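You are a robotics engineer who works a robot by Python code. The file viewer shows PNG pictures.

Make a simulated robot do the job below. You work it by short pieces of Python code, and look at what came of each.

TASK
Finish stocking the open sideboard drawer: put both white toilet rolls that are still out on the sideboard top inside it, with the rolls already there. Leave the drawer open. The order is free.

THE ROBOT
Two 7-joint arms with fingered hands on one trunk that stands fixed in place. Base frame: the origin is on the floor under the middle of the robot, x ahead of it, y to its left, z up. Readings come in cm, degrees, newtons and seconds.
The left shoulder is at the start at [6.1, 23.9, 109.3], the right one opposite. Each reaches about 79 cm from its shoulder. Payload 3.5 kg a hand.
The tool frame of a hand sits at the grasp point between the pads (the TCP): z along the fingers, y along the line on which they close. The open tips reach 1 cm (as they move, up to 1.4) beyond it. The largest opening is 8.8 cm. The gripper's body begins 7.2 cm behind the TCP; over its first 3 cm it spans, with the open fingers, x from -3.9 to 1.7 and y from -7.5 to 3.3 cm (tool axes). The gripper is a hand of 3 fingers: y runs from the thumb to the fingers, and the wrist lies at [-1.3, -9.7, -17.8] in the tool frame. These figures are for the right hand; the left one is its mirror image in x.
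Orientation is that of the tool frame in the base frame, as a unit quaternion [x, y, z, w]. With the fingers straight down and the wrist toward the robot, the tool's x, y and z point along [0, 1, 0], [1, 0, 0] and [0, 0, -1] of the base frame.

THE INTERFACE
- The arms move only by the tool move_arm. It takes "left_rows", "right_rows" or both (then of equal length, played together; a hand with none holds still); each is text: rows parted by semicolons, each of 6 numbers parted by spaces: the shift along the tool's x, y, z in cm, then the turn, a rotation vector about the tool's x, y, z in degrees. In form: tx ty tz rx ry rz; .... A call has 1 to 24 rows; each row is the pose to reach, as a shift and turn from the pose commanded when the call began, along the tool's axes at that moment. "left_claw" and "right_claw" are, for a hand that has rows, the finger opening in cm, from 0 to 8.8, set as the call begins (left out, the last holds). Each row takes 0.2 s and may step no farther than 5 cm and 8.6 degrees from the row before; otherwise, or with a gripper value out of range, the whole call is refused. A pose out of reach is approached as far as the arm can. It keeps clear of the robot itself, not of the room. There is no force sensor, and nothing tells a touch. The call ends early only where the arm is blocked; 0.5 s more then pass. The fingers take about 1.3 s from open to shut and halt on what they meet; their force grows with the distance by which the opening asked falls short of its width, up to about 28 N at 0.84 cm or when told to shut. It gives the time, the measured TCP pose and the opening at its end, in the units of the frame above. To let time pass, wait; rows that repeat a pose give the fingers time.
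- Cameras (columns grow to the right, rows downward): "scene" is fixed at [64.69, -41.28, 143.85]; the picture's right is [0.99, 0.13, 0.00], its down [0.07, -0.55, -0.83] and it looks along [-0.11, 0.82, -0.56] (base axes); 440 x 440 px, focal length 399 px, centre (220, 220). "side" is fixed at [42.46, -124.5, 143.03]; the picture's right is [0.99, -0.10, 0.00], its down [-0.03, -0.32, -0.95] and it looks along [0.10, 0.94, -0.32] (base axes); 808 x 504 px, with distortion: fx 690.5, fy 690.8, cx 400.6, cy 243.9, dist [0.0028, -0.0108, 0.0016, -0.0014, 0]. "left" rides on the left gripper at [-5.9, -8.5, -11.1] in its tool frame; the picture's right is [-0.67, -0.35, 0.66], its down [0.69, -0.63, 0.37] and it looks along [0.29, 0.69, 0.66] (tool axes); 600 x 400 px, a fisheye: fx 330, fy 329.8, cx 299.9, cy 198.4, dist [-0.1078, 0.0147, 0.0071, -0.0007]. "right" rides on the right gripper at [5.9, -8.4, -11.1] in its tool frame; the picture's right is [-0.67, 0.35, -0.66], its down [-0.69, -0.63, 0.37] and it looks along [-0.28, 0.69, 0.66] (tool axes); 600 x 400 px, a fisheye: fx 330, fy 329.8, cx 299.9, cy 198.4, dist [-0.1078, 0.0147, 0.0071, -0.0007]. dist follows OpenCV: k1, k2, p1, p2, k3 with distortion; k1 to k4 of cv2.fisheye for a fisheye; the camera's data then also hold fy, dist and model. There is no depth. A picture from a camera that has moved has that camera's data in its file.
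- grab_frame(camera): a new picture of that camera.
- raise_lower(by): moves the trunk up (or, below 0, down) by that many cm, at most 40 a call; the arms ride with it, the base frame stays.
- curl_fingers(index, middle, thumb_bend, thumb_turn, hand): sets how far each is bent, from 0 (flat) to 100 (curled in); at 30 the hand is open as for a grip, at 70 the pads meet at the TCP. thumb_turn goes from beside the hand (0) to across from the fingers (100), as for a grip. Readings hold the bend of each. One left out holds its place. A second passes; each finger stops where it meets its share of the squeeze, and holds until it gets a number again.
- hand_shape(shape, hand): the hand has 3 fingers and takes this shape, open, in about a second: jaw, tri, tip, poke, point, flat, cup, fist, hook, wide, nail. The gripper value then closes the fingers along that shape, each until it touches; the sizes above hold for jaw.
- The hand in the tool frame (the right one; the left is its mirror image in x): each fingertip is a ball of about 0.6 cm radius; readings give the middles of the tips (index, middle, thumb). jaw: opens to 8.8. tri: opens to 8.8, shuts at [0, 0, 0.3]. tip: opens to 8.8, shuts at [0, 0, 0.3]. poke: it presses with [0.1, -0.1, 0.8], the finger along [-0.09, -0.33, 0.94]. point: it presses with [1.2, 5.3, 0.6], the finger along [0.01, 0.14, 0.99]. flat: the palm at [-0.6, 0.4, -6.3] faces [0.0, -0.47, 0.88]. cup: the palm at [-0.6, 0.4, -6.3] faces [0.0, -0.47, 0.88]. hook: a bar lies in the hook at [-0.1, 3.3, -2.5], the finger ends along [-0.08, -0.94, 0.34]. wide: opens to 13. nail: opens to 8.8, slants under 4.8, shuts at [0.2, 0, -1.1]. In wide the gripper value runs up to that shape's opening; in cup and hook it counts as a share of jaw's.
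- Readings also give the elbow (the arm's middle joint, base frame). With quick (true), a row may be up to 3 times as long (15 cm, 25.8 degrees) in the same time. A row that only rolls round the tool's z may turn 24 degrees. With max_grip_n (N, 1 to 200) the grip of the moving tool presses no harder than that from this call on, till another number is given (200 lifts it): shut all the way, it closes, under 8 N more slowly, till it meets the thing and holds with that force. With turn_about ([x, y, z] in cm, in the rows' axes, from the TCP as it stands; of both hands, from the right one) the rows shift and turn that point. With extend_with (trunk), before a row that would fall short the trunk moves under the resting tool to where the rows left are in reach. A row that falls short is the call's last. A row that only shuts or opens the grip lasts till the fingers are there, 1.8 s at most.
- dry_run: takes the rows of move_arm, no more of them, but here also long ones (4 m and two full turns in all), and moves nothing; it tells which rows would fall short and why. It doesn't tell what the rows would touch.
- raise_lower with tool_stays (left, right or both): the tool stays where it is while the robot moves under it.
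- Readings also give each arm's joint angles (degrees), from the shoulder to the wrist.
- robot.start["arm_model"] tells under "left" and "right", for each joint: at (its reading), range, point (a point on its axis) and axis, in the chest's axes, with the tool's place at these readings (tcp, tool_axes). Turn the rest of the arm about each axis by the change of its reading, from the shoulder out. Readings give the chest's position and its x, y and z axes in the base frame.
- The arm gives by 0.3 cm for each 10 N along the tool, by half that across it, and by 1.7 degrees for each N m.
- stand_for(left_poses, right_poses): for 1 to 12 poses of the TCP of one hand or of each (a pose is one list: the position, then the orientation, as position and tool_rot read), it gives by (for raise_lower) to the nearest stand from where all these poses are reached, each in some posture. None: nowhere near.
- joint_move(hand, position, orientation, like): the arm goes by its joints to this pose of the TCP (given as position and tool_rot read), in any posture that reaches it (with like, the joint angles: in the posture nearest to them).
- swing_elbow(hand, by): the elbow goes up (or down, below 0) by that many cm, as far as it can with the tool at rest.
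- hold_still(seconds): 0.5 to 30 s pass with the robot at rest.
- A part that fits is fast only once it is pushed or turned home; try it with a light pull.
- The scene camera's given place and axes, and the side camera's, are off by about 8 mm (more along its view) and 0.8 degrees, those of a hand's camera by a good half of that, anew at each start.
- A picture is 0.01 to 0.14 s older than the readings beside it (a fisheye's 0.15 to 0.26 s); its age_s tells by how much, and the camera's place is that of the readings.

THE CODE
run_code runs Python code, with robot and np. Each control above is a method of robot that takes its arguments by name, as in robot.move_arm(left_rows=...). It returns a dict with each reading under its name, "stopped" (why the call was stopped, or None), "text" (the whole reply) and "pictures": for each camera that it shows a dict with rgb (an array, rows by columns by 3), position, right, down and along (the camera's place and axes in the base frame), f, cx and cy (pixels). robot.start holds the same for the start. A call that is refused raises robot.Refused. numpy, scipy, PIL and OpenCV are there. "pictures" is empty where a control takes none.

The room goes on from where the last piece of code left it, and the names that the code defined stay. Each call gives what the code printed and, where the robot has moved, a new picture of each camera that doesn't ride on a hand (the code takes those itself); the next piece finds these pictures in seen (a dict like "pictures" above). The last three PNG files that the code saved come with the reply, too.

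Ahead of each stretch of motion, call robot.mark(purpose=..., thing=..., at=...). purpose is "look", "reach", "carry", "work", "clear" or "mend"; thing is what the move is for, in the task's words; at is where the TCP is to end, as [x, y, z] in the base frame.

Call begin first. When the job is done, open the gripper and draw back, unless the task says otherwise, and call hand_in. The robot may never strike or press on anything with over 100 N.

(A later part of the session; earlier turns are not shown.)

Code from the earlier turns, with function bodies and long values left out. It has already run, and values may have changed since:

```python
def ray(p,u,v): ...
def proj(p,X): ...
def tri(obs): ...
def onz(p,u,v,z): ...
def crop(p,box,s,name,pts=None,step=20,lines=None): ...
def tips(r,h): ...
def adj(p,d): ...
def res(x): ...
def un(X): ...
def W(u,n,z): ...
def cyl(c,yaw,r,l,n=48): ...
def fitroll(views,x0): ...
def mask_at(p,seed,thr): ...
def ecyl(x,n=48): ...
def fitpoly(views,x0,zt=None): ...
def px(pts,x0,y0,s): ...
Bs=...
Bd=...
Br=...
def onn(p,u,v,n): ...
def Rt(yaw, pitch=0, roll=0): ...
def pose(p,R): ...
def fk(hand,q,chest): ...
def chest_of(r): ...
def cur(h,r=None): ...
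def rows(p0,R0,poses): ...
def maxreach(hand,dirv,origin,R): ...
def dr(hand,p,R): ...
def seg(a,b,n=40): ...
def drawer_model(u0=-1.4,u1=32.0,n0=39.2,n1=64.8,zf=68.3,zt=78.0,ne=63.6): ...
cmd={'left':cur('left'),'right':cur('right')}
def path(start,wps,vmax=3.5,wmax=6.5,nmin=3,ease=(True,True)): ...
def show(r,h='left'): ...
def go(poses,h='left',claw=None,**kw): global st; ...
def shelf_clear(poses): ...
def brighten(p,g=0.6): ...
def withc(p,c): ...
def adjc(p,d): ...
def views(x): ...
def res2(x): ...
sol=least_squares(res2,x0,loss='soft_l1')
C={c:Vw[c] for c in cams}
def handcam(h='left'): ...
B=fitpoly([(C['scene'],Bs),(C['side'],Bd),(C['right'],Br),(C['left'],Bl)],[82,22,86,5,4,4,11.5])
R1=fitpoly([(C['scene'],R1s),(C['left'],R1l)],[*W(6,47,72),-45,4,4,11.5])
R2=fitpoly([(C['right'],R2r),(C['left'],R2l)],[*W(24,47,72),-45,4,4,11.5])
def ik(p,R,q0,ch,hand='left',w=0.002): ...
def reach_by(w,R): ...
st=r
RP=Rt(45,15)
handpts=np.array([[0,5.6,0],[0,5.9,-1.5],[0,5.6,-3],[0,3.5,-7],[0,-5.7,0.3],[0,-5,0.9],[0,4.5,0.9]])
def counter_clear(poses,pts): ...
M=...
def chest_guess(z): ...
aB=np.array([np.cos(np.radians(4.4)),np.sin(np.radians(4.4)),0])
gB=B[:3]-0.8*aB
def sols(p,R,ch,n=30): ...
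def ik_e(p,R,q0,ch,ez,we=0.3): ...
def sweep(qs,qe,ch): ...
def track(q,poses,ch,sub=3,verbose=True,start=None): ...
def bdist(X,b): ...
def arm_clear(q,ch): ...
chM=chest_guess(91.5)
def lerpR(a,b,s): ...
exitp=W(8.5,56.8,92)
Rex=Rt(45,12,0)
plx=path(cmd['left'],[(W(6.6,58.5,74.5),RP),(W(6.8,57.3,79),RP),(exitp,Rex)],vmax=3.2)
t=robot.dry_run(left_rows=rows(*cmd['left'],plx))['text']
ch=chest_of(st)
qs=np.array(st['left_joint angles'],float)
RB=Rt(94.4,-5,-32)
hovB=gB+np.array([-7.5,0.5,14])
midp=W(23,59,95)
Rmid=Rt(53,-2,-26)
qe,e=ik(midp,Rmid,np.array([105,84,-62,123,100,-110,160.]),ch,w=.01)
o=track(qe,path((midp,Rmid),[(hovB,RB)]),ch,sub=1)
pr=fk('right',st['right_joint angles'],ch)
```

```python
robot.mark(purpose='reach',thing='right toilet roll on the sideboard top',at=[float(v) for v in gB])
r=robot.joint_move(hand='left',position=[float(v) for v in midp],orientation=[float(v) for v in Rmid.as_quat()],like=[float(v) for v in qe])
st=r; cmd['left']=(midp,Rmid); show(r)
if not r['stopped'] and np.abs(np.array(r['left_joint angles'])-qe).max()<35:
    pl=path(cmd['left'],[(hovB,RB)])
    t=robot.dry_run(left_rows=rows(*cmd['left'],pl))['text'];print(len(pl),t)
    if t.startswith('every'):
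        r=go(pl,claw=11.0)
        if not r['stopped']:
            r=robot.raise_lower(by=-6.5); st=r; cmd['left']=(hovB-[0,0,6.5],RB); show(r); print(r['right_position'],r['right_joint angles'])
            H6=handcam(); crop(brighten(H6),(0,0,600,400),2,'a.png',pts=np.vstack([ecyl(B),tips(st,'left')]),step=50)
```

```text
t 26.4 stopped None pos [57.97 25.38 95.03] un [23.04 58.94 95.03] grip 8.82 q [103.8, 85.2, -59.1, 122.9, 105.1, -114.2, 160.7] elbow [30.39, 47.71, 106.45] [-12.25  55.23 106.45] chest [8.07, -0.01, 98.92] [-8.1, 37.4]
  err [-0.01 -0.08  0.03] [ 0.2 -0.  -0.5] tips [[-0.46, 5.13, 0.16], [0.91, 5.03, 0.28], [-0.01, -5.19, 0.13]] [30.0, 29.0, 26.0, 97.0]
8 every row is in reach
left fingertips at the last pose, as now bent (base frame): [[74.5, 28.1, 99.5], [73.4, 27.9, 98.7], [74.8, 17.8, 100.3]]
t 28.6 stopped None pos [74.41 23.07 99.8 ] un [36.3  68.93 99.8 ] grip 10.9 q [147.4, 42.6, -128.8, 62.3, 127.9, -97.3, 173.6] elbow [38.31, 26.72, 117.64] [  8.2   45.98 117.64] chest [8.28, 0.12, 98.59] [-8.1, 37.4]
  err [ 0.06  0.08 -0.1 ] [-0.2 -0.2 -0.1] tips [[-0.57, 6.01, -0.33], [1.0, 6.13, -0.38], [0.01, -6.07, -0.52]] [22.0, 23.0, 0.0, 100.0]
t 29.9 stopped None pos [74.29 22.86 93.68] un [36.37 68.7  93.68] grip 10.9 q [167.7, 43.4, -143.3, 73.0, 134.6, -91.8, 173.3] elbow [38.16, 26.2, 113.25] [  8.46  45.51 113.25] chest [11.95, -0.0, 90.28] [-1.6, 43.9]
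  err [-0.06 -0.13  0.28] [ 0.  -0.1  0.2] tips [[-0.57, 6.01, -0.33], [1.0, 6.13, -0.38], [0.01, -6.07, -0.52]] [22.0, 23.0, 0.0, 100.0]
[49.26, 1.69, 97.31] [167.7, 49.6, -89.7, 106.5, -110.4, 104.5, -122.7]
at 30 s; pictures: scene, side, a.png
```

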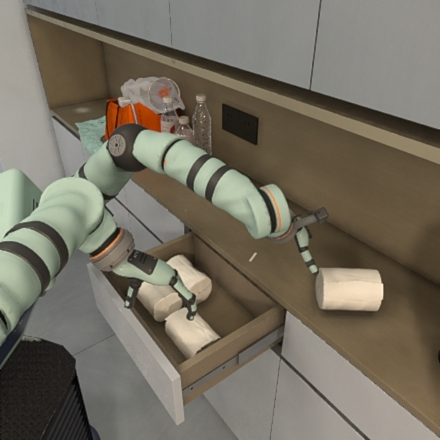

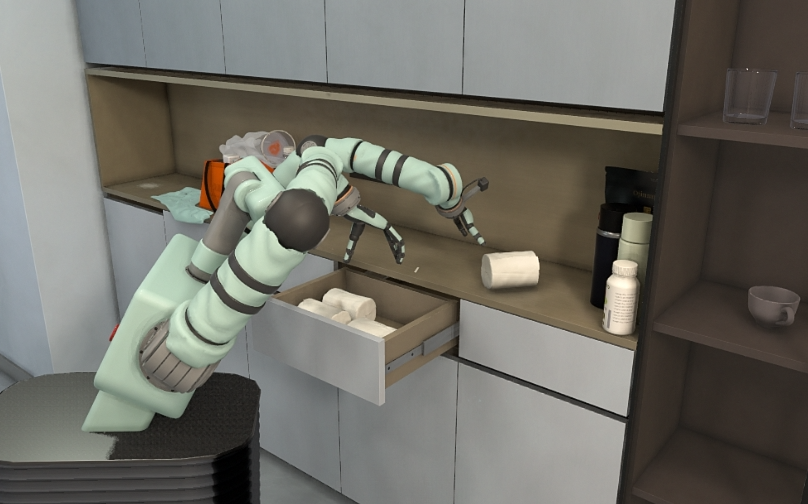

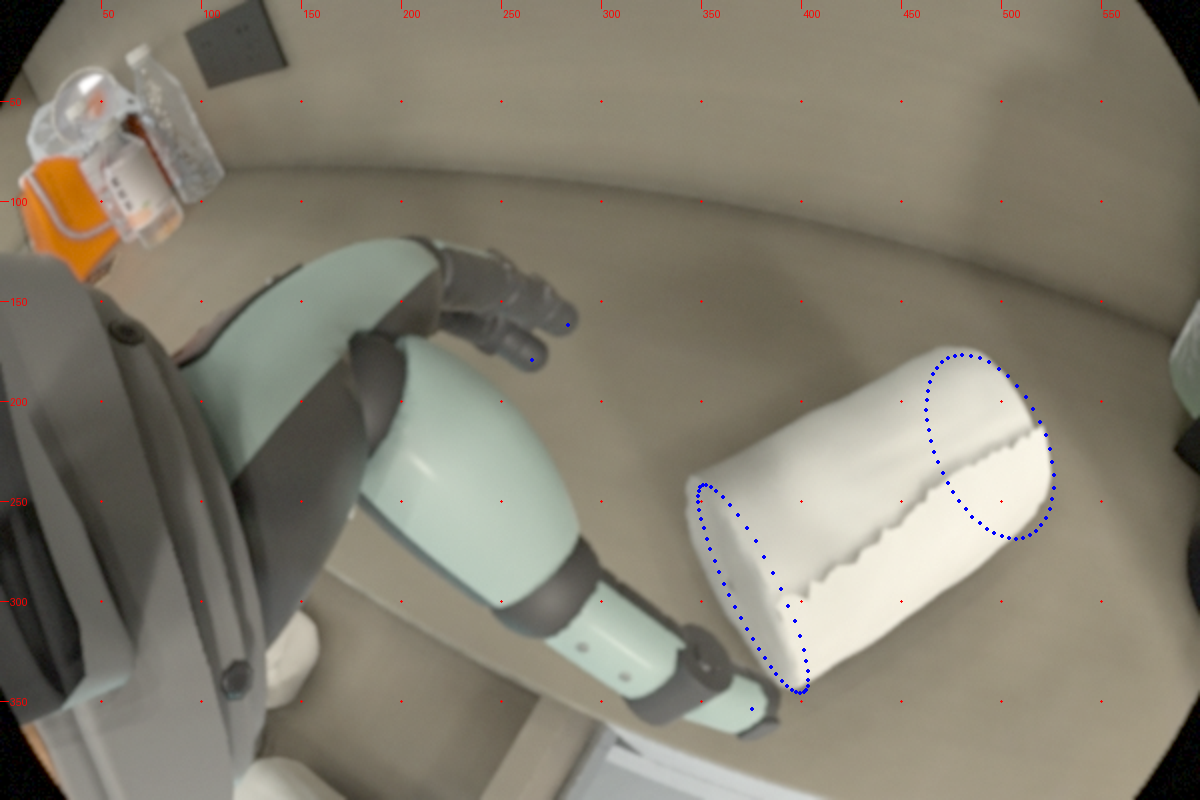

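```python
Bh=px([(686,485),(697,473),(810,410),(935,349),(965,346),(1000,365),(1040,425),(1052,475),(1040,512),(960,580),(815,680),(795,690),(775,680),(715,590),(690,530)],0,0,2)
B2=fitpoly([(H6,Bh)],B,zt=81.9)
B3=fitpoly([(H6,Bh),(C['scene'],Bs),(C['side'],Bd),(C['right'],Br)],B,zt=81.9)
cB=(B2[:3]+B3[:3])/2
gB=np.array([cB[0],cB[1],85.7])-0.6*aB
RPB=Rt(45,5,-29)
cmd['left']=(cur('left')[0],RB)
plg=path(cmd['left'],[(gB+[-2.6,-0.1,3.8],RB),(gB,RB)],vmax=2.4)
plB=W(23.4,58.4,71.7)
plc=path((gB,RB),[(gB+[-1.5,0,3.8],RB),(W(32,65,90.5),Rt(70,0,-32)),(W(25,58.5,88),Rt(48,5,-30)),(W(23.4,57.9,81),RPB),(plB,RPB)],vmax=3.2)
print(gB,len(plg),len(plc))
t=robot.dry_run(left_rows=rows(*cmd['left'],plg+plc))['text'];print(t)
if t.startswith('every'):
    robot.mark(purpose='reach',thing='right toilet roll on the sideboard top',at=[float(v) for v in gB])
    r=go(plg)
    Ha=handcam(); crop(brighten(Ha),(0,0,600,400),2,'a.png',pts=np.vstack([ecyl(B3),tips(st,'left')]),step=50)
    if not r['stopped'] and np.linalg.norm(cur('left')[0]-gB)<0.7:
        go([cmd['left']],claw=6.3,max_grip_n=10)
        Hb=handcam(); crop(brighten(Hb),(0,0,600,400),2,'b.png',pts=np.vstack([ecyl(B3),tips(st,'left')]),step=50)
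```

```text
[82.57 22.98 85.9   5.68  4.2   4.   11.82] [42.14 74.64 85.9 ] rms 0.61
[82.63 22.92 85.85  5.49  4.22  3.99 11.75] [42.22 74.64 85.85] rms 1.14
[82.00584235 22.90168679 85.7       ] 6 16
every row is in reach
left fingertips at the last pose, as now bent (base frame): [[62.3, 28.9, 72.5], [61.5, 29.9, 71.7], [53.4, 20.7, 71.3]]
t 32.3 stopped None pos [82.33 23.01 85.5 ] un [41.95 74.49 85.5 ] grip 10.95 q [144.3, 38.5, -126.6, 49.2, 122.8, -93.7, 169.0] elbow [45.28, 24.5, 103.37] [ 14.69  49.34 103.37] chest [12.08, -0.01, 90.36] [-1.6, 43.9]
  err [ 0.32  0.11 -0.2 ] [ 0.1 -0.   0.1] tips [[-0.57, 6.01, -0.33], [1.0, 6.13, -0.38], [-0.07, -6.1, -0.51]] [22.0, 23.0, 0.0, 100.0]
t 33.6 stopped None pos [82.34 23.01 85.47] un [41.95 74.49 85.47] grip 6.74 q [144.3, 38.5, -126.6, 49.3, 122.8, -93.6, 169.0] elbow [45.28, 24.5, 103.37] [ 14.69  49.34 103.37] chest [12.1, -0.01, 90.35] [-1.6, 43.9]
  err [ 0.33  0.11 -0.23] [ 0.1 -0.   0.1] tips [[-0.52, 3.88, 0.22], [0.94, 3.93, 0.3], [0.05, -4.23, 0.17]] [40.0, 40.0, 39.0, 98.0]
at 34 s; pictures: scene, side, a.png, b.png
```

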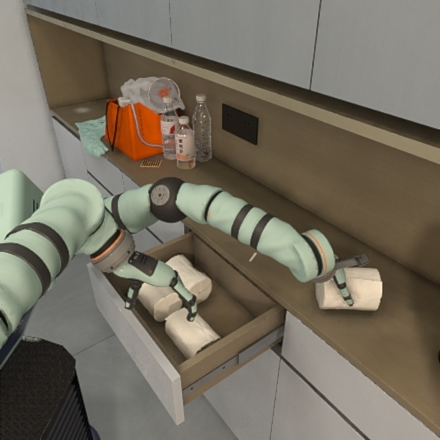

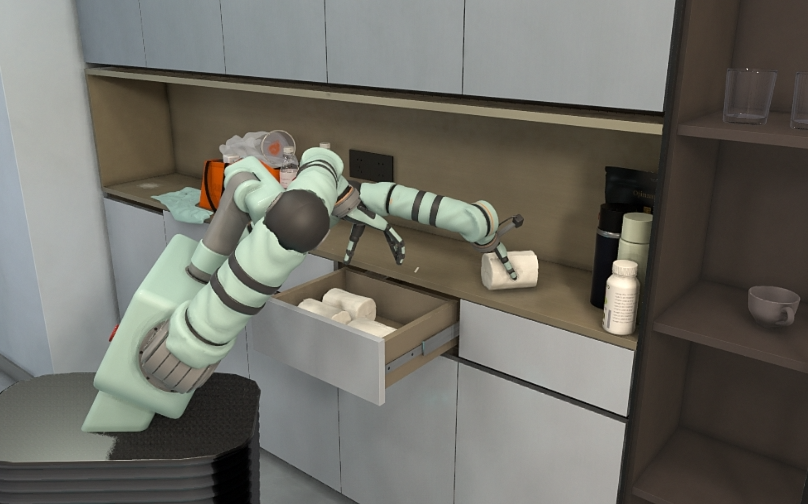

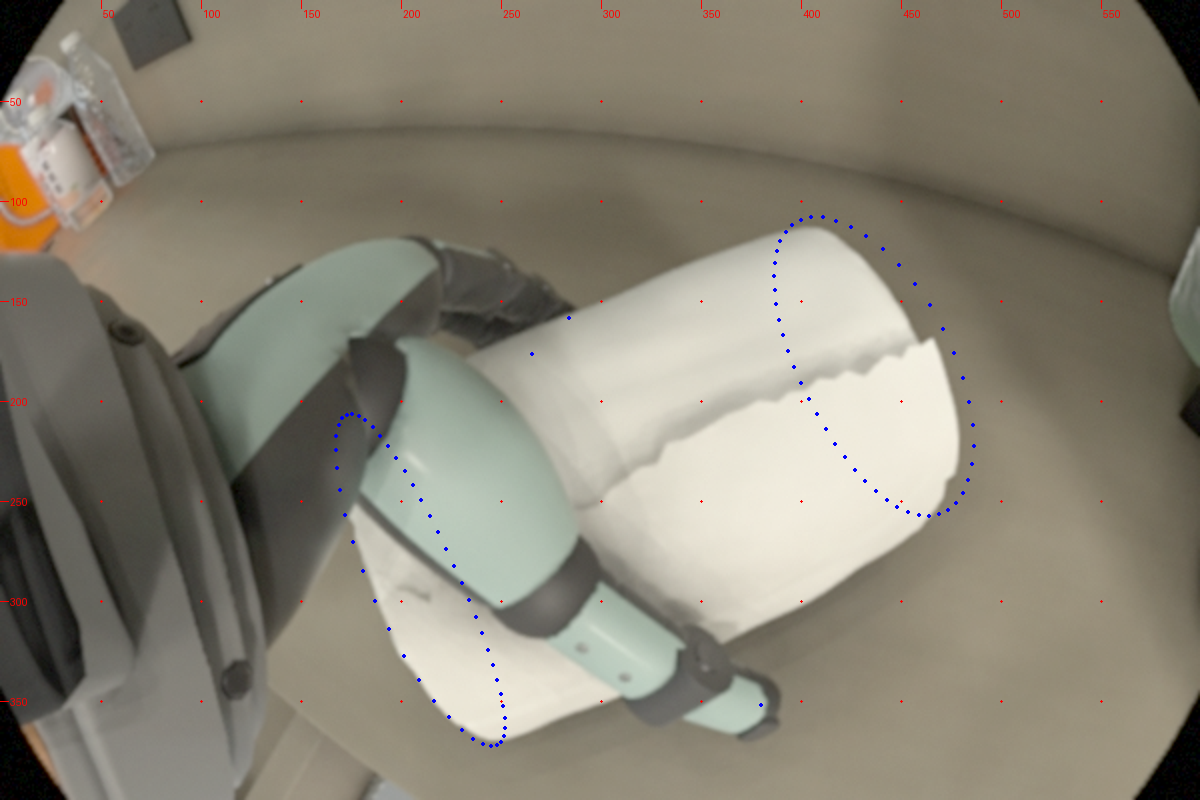

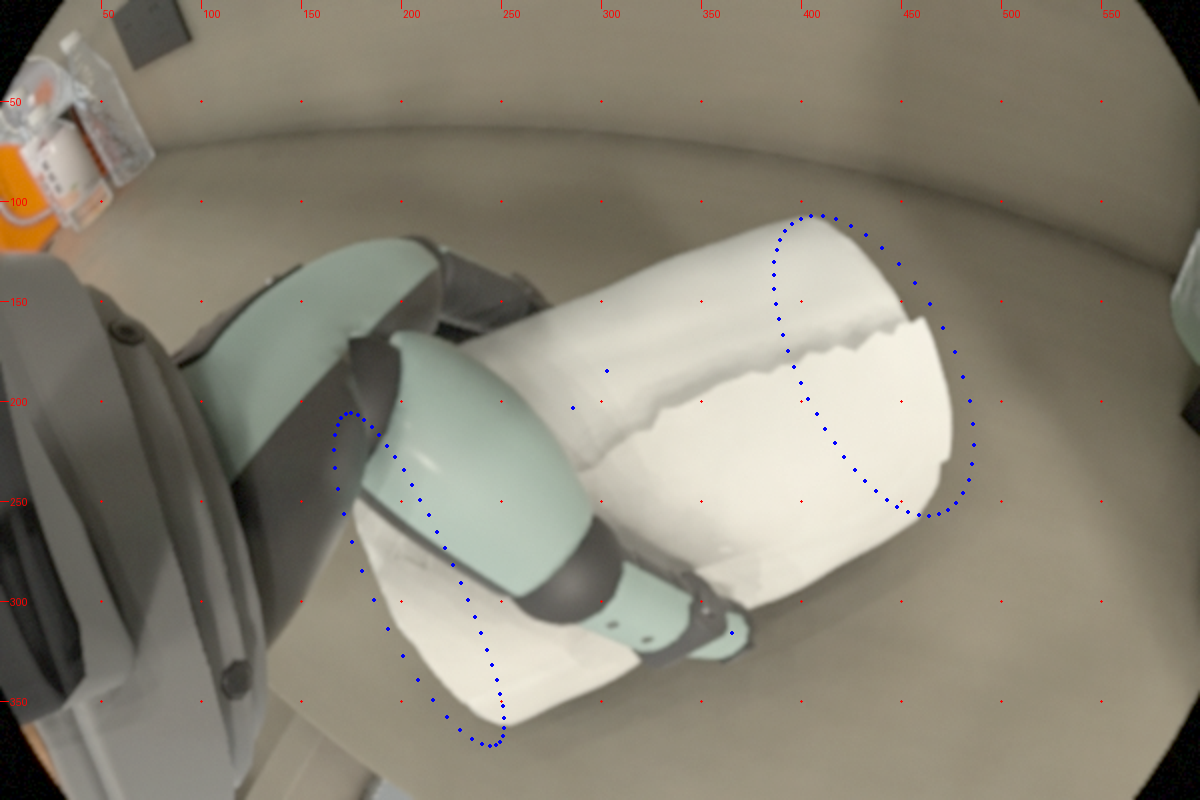

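```python
cmd['left']=(cur('left')[0],RB); pg=cmd['left'][0]
rollB_t=RB.inv().apply(ecyl(np.r_[82.5,23.0,85.9,5.0,4.15,4.0,11.6],24)-pg)
ringB=np.vstack([rollB_t[:24]*(1-s)+rollB_t[24:]*s for s in np.linspace(0,1,5)])
RPB=Rt(45,5,-30); plB=W(23.6,58.3,71.6); hovPB=W(23.6,57.9,81.5)
pl=path(cmd['left'],[(pg+[-1.2,0,3.6],RB),(W(32,66,90.3),Rt(70,0,-32)),(W(25,59.3,88.5),Rt(48,5,-30)),(W(23.6,57.9,85),RPB),(hovPB,RPB)],vmax=2.8,wmax=6)
print(len(pl),counter_clear(pl,np.vstack([ringB,handpts])))
t=robot.dry_run(left_rows=rows(*cmd['left'],pl+[(plB,RPB)]))['text'];print(t)
if t.startswith('every'):
    robot.mark(purpose='carry',thing='right toilet roll, into the open drawer',at=[float(v) for v in plB])
    go(pl,claw=5.8)
    p,R=cur('left')
    H7=handcam(); crop(brighten(H7),(0,0,600,400),2,'a.png',pts=np.vstack([M,p+R.apply(rollB_t)]),step=50)
    s=robot.grab_frame(camera='right')['pictures']['right']; crop(adjc(s,sol.x[18:24]),(0,0,300,330),4,'b.png',pts=np.vstack([M,p+R.apply(rollB_t)]),step=50)
    ch=chest_of(st); o=track(st['left_joint angles'],path(cmd['left'],[(plB,RPB)],vmax=2.4),ch,sub=1); print([arm_clear(x,ch) for x in o][-1])
```

```text
14 [1.4, 3.5, 4.0, 4.4, 4.6, 4.8, 4.7, 4.4, 4.2, 4.2, 4.0, 2.9, 1.3, 0.8]
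every row is in reach
left fingertips at the last pose, as now bent (base frame): [[60.5, 26.5, 71.7], [59.7, 27.4, 71.1], [55.3, 22.0, 71.0]]
t 38.4 stopped None pos [57.53 24.36 81.35] un [23.45 57.9  81.35] grip 5.73 q [140.6, 96.1, -103.8, 141.1, 80.6, -92.3, 163.0] elbow [29.71, 48.69, 100.78] [-13.42  55.44 100.78] chest [12.03, 0.06, 90.38] [-1.6, 43.9]
  err [-0.1   0.11 -0.15] [ 0.2  0.3 -0.1] tips [[-0.51, 3.48, 0.35], [0.86, 3.6, 0.37], [0.03, -3.76, 0.11]] [44.0, 43.0, 44.0, 99.0]
  tcp [24. 58. 80.] q [ 139.   96. -105.  141.   77.  -91.  164.] e0.0 elbow [ 30.  49. 101.] [-13.  56. 100.] wrist [14. 47. 94.]
  tcp [24. 58. 79.] q [ 136.   95. -106.  141.   73.  -90.  166.] e0.0 elbow [ 31.  49. 100.] [-12.  56. 100.] wrist [14. 47. 92.]
  tcp [24. 58. 76.] q [ 132.   94. -108.  141.   68.  -89.  169.] e0.0 elbow [32. 49. 99.] [-12.  57.  99.] wrist [14. 47. 90.]
  tcp [24. 58. 74.] q [ 127.   92. -107.  141.   63.  -88.  171.] e0.0 elbow [33. 48. 98.] [-11.  57.  98.] wrist [14. 47. 88.]
  tcp [24. 58. 72.] q [116.  92. -98. 141.  60. -90. 171.] e0.1 elbow [33. 49. 96.] [-11.  58.  96.] wrist [14. 47. 86.]
  tcp [24. 58. 72.] q [109.  91. -92. 140.  59. -91. 171.] e0.0 elbow [33. 49. 95.] [-11.  58.  95.] wrist [14. 47. 86.]
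(np.float64(0.8), 'wrist', 'rolls')
at 38 s; pictures: scene, side, a.png, b.png
```

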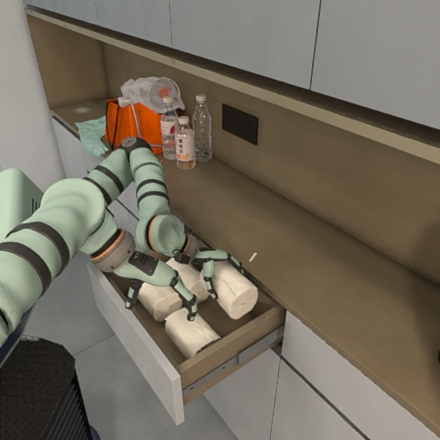

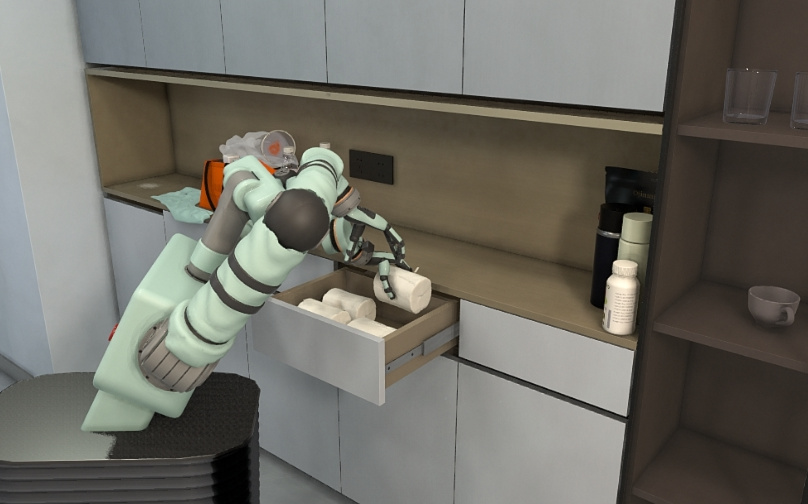

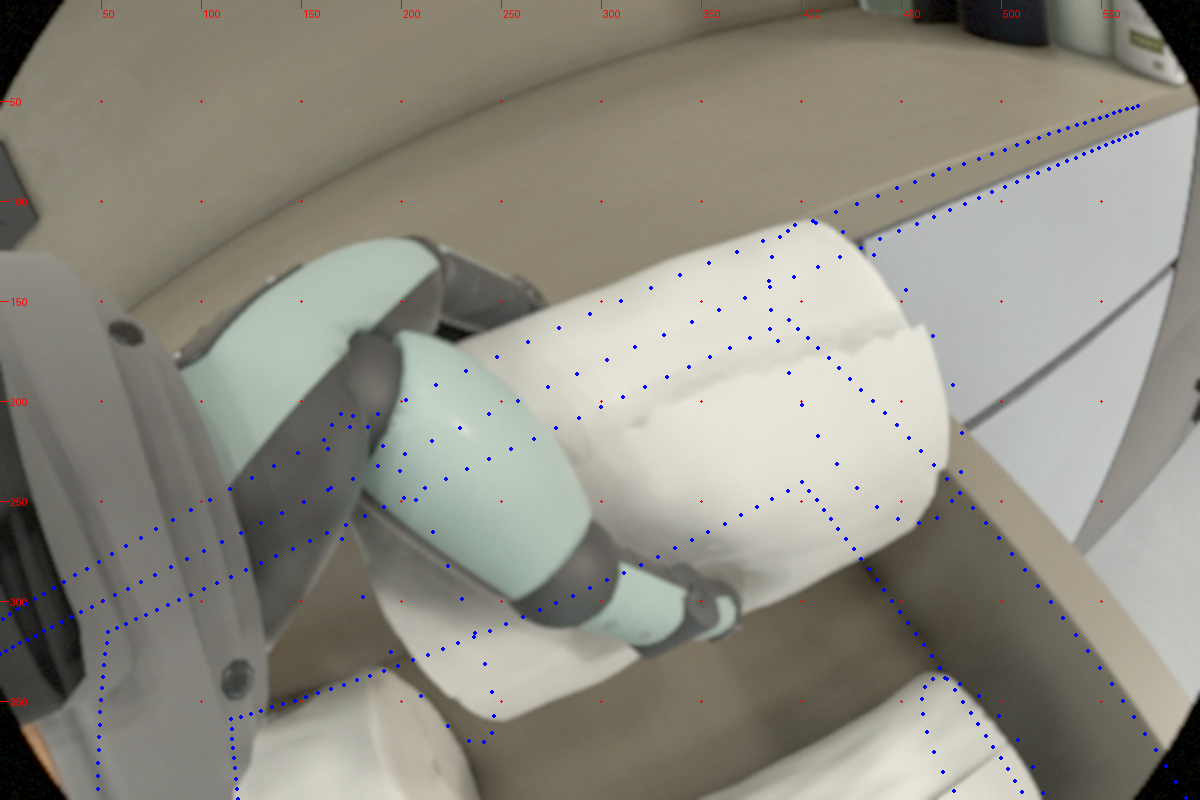

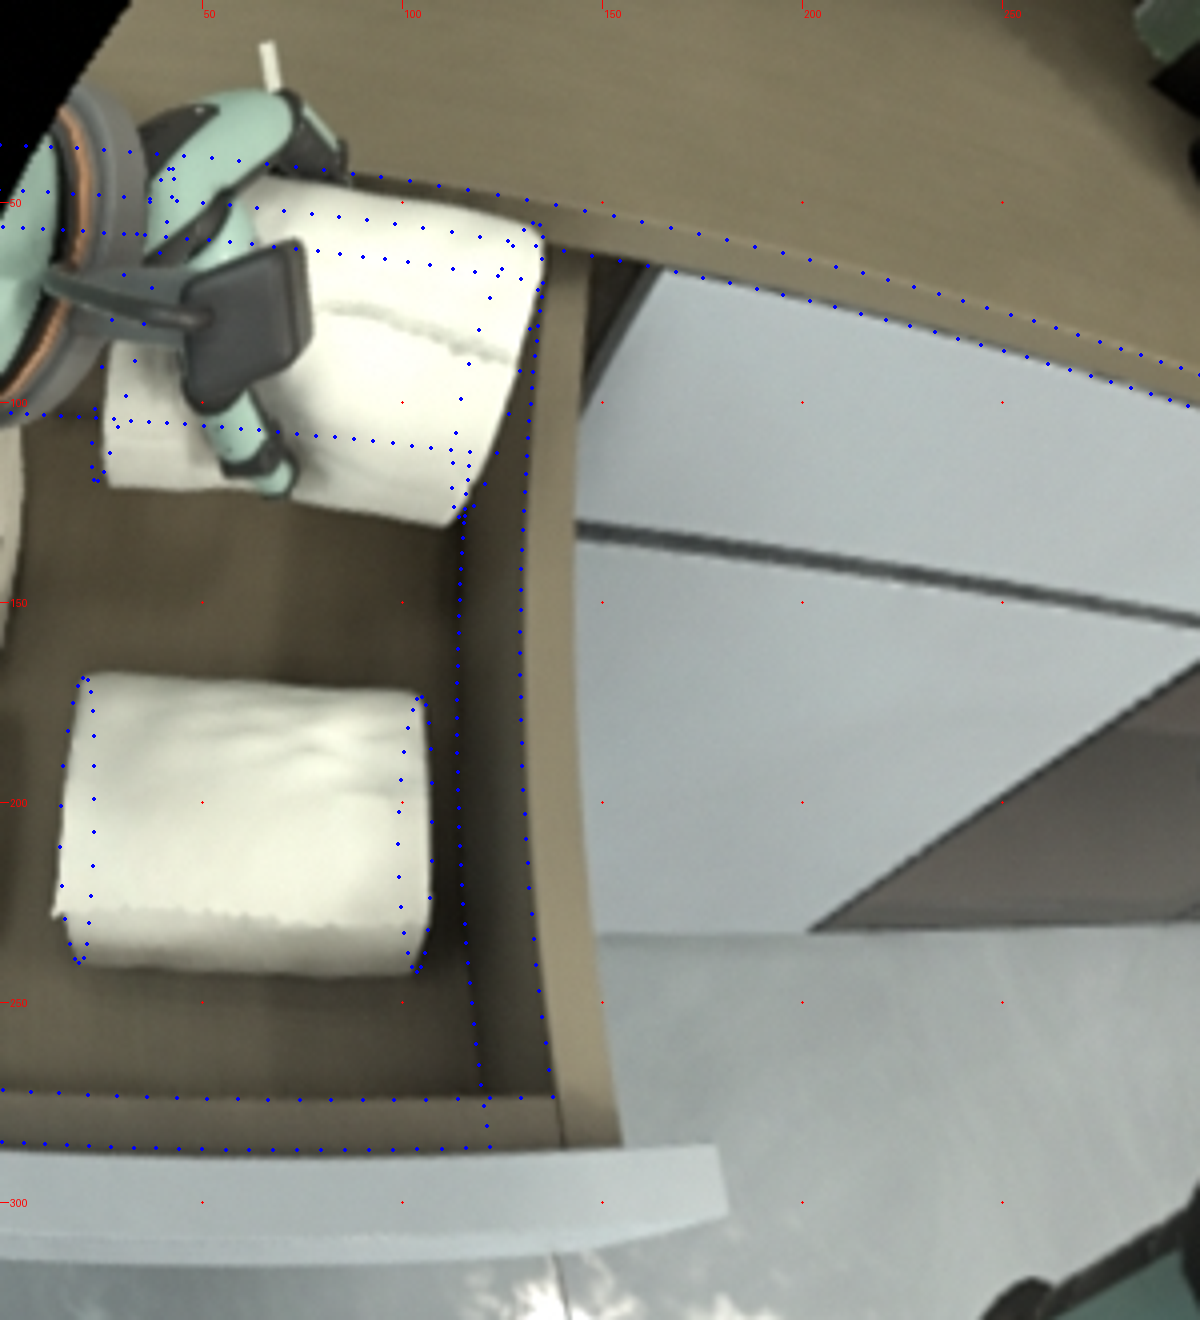

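```python
plB=W(23.7,58.3,71.75)
pl=path(cmd['left'],[(W(23.7,58.0,76.5),RPB),(plB,RPB)],vmax=2.3)
t=robot.dry_run(left_rows=rows(*cmd['left'],pl))['text'];print(len(pl),t)
if t.startswith('every'):
    r=go(pl)
    p,R=cur('left')
    s=robot.grab_frame(camera='right')['pictures']['right']; crop(adjc(s,sol.x[18:24]),(0,0,300,330),4,'a.png',step=50)
    if not r['stopped'] and np.linalg.norm(p-plB)<0.7:
        robot.mark(purpose='clear',thing='right toilet roll, now in the drawer',at=[float(v) for v in W(17,55,93)])
        go([cmd['left']],claw=9.0)
        H8=handcam(); crop(brighten(H8),(0,0,600,400),2,'b.png',pts=np.vstack([M]),step=50)
        s=robot.grab_frame(camera='right')['pictures']['right']; crop(adjc(s,sol.x[18:24]),(0,0,300,330),4,'c.png',step=50)
```

```text
6 every row is in reach
left fingertips at the last pose, as now bent (base frame): [[60.6, 26.5, 72.0], [59.9, 27.5, 71.2], [55.2, 21.8, 71.2]]
t 40.0 stopped None pos [57.64 24.69 71.75] un [23.3  58.22 71.75] grip 5.72 q [119.2, 92.0, -101.1, 141.8, 60.4, -90.4, 172.6] elbow [32.76, 48.84, 96.25] [-11.37  57.7   96.25] chest [12.22, -0.01, 90.02] [-1.6, 43.9]
  err [-0.34  0.22  0.  ] [ 0.2  0.3 -0.1] tips [[-0.51, 3.48, 0.35], [0.86, 3.6, 0.37], [0.03, -3.76, 0.11]] [44.0, 43.0, 45.0, 99.0]
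t 41.4 stopped None pos [57.75 24.66 71.75] un [23.4  58.27 71.75] grip 9.03 q [119.3, 92.1, -101.0, 141.9, 60.4, -90.3, 172.4] elbow [32.45, 48.78, 96.21] [-11.55  57.44  96.21] chest [12.29, 0.03, 89.98] [-1.6, 43.9]
  err [-0.23  0.19  0.  ] [ 0.2  0.3 -0.1] tips [[-0.47, 5.23, 0.05], [0.94, 5.19, 0.27], [0.06, -5.02, 0.1]] [29.0, 30.0, 28.0, 97.0]
at 41 s; pictures: scene, side, a.png, b.png, c.png
```

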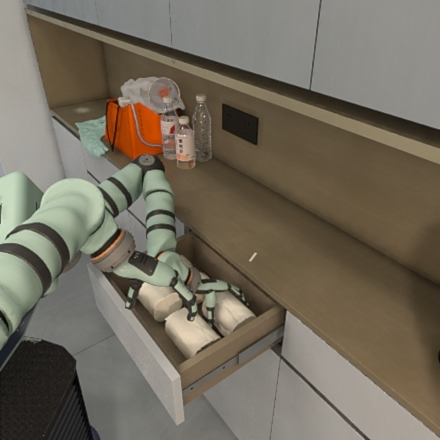

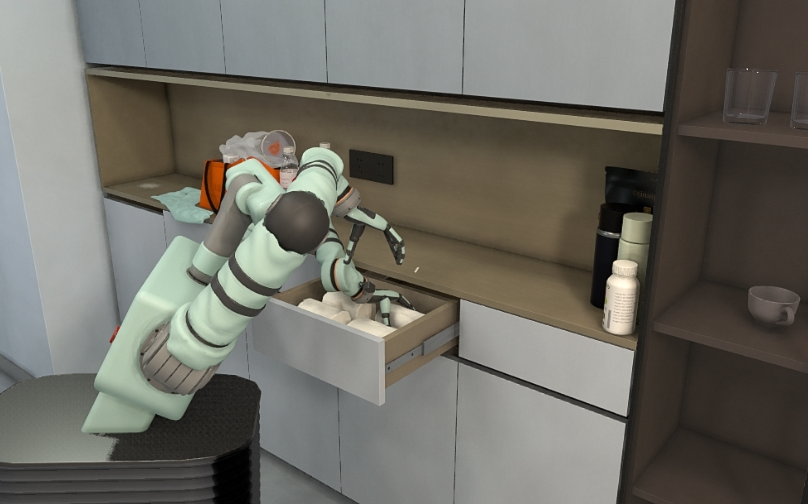

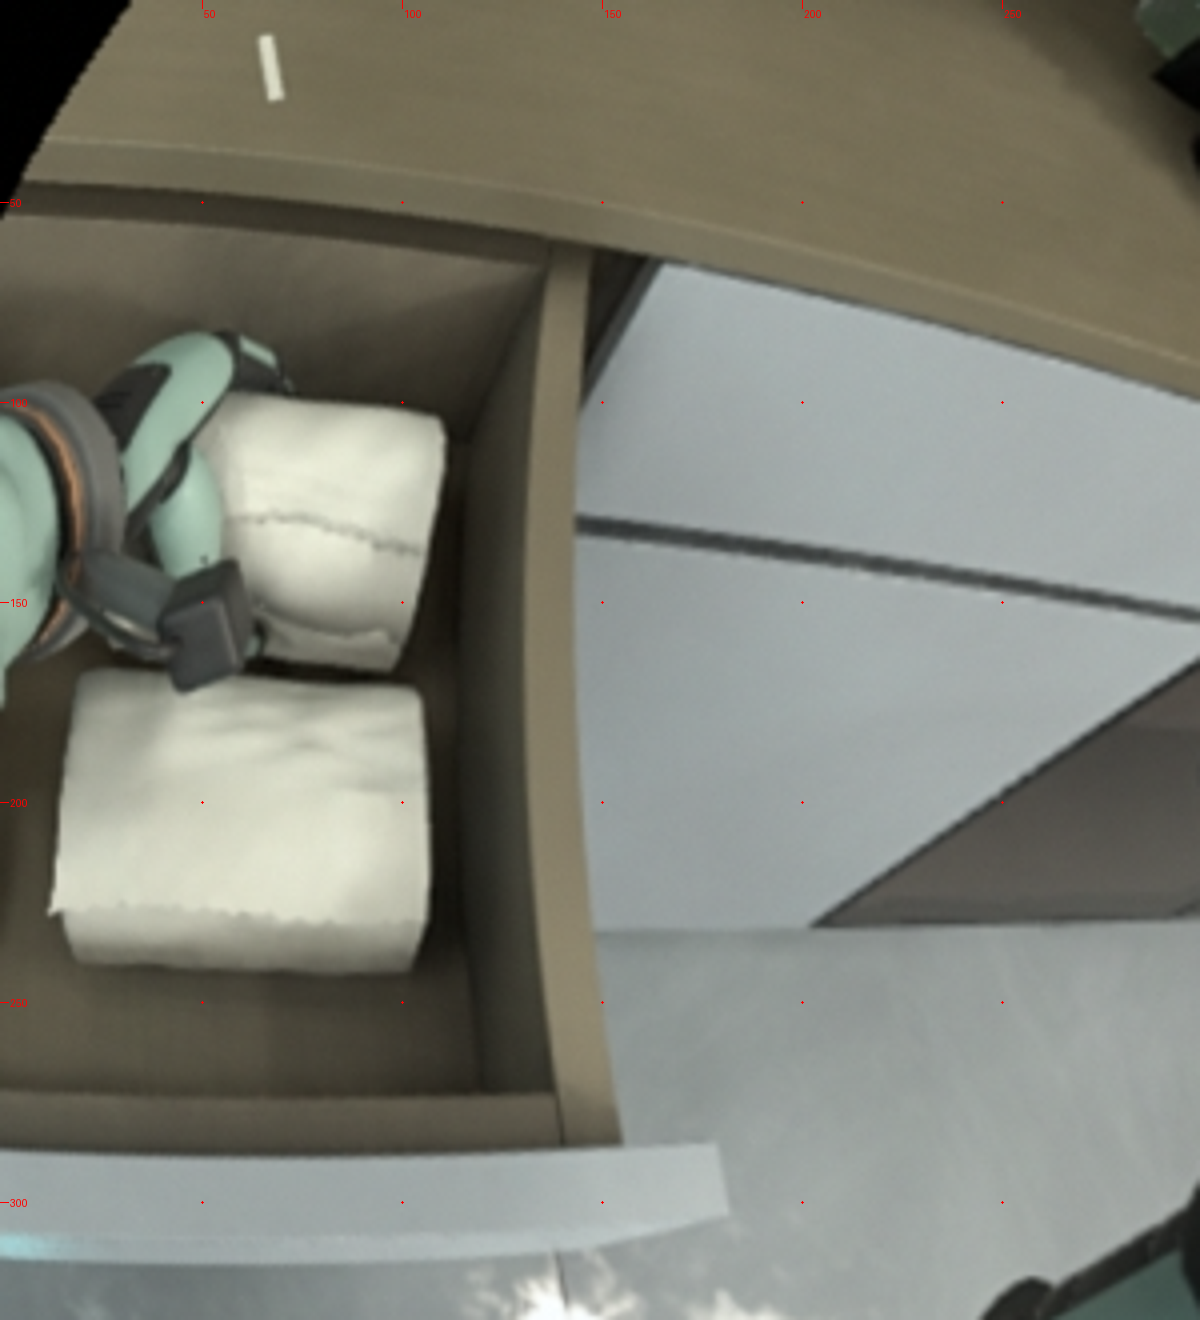

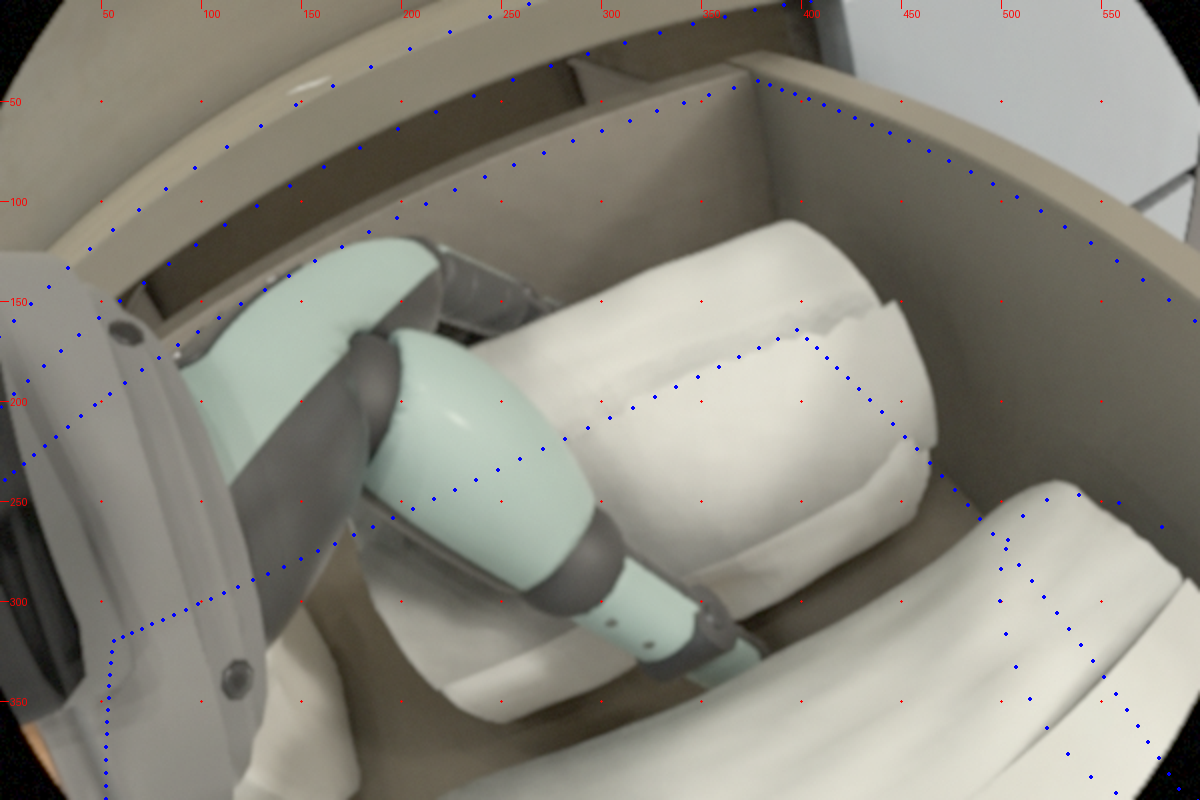

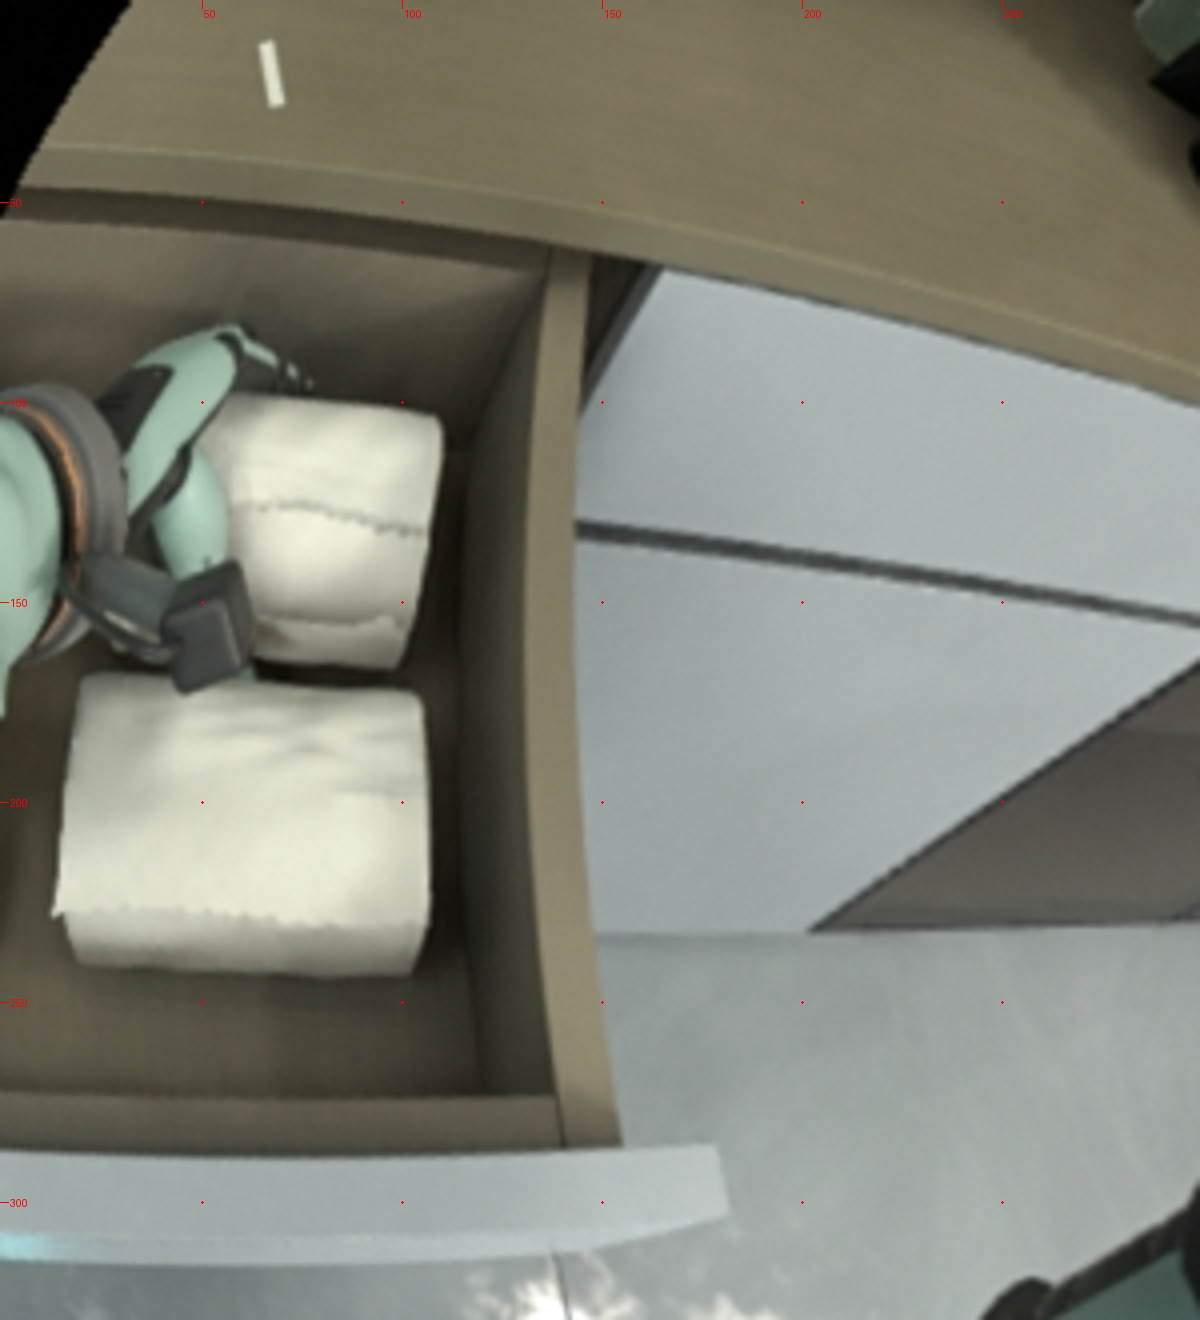

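```python
ex=W(22,56,95)
pl=path(cmd['left'],[(W(23.5,58.1,74.5),RPB),(W(23.3,56.9,78.8),RPB),(ex,RPB)],vmax=3.2)
print(len(pl),counter_clear(pl,handpts+[0,0.3,0]))
t=robot.dry_run(left_rows=rows(*cmd['left'],pl))['text'];print(t)
if t.startswith('every'):
    robot.mark(purpose='clear',thing='right toilet roll, now in the drawer',at=[float(v) for v in ex])
    go(pl)
    H9=handcam(); crop(brighten(H9),(0,0,600,400),2,'a.png',step=50)
    s=robot.grab_frame(camera='scene')['pictures']['scene']; crop(withc(s,'scene'),(70,200,310,440),5,'b.png',pts=np.vstack([ecyl(R1,24),ecyl(R2,24),drawer_model(-1.85,31.7,39.5,65.2,67.9,77.7,64.3)[160:320]]))
    s=robot.grab_frame(camera='side')['pictures']['side']; crop(withc(s,'side'),(230,180,650,420),4,'c.png')
```

```text
9 [2.8, 1.3, 1.3, 1.9, 4.2, 6.8, 9.8, 12.1, 13.2]
every row is in reach
left fingertips at the last pose, as now bent (base frame): [[58.9, 27.4, 95.6], [58.1, 28.1, 94.7], [51.3, 20.4, 94.4]]
t 43.8 stopped None pos [55.   23.89 94.89] un [22.   55.78 94.89] grip 9.04 q [148.3, 97.3, -80.9, 133.8, 114.7, -111.9, 156.2] elbow [28.23, 48.63, 102.51] [-14.42  54.35 102.51] chest [11.9, -0.05, 90.47] [-1.6, 43.9]
  err [-0.15 -0.15 -0.11] [ 0.2  0.3 -0.1] tips [[-0.45, 5.02, 0.27], [0.94, 5.19, 0.27], [0.06, -5.02, 0.1]] [30.0, 30.0, 27.0, 97.0]
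at 44 s; pictures: scene, side, a.png, b.png, c.png
```

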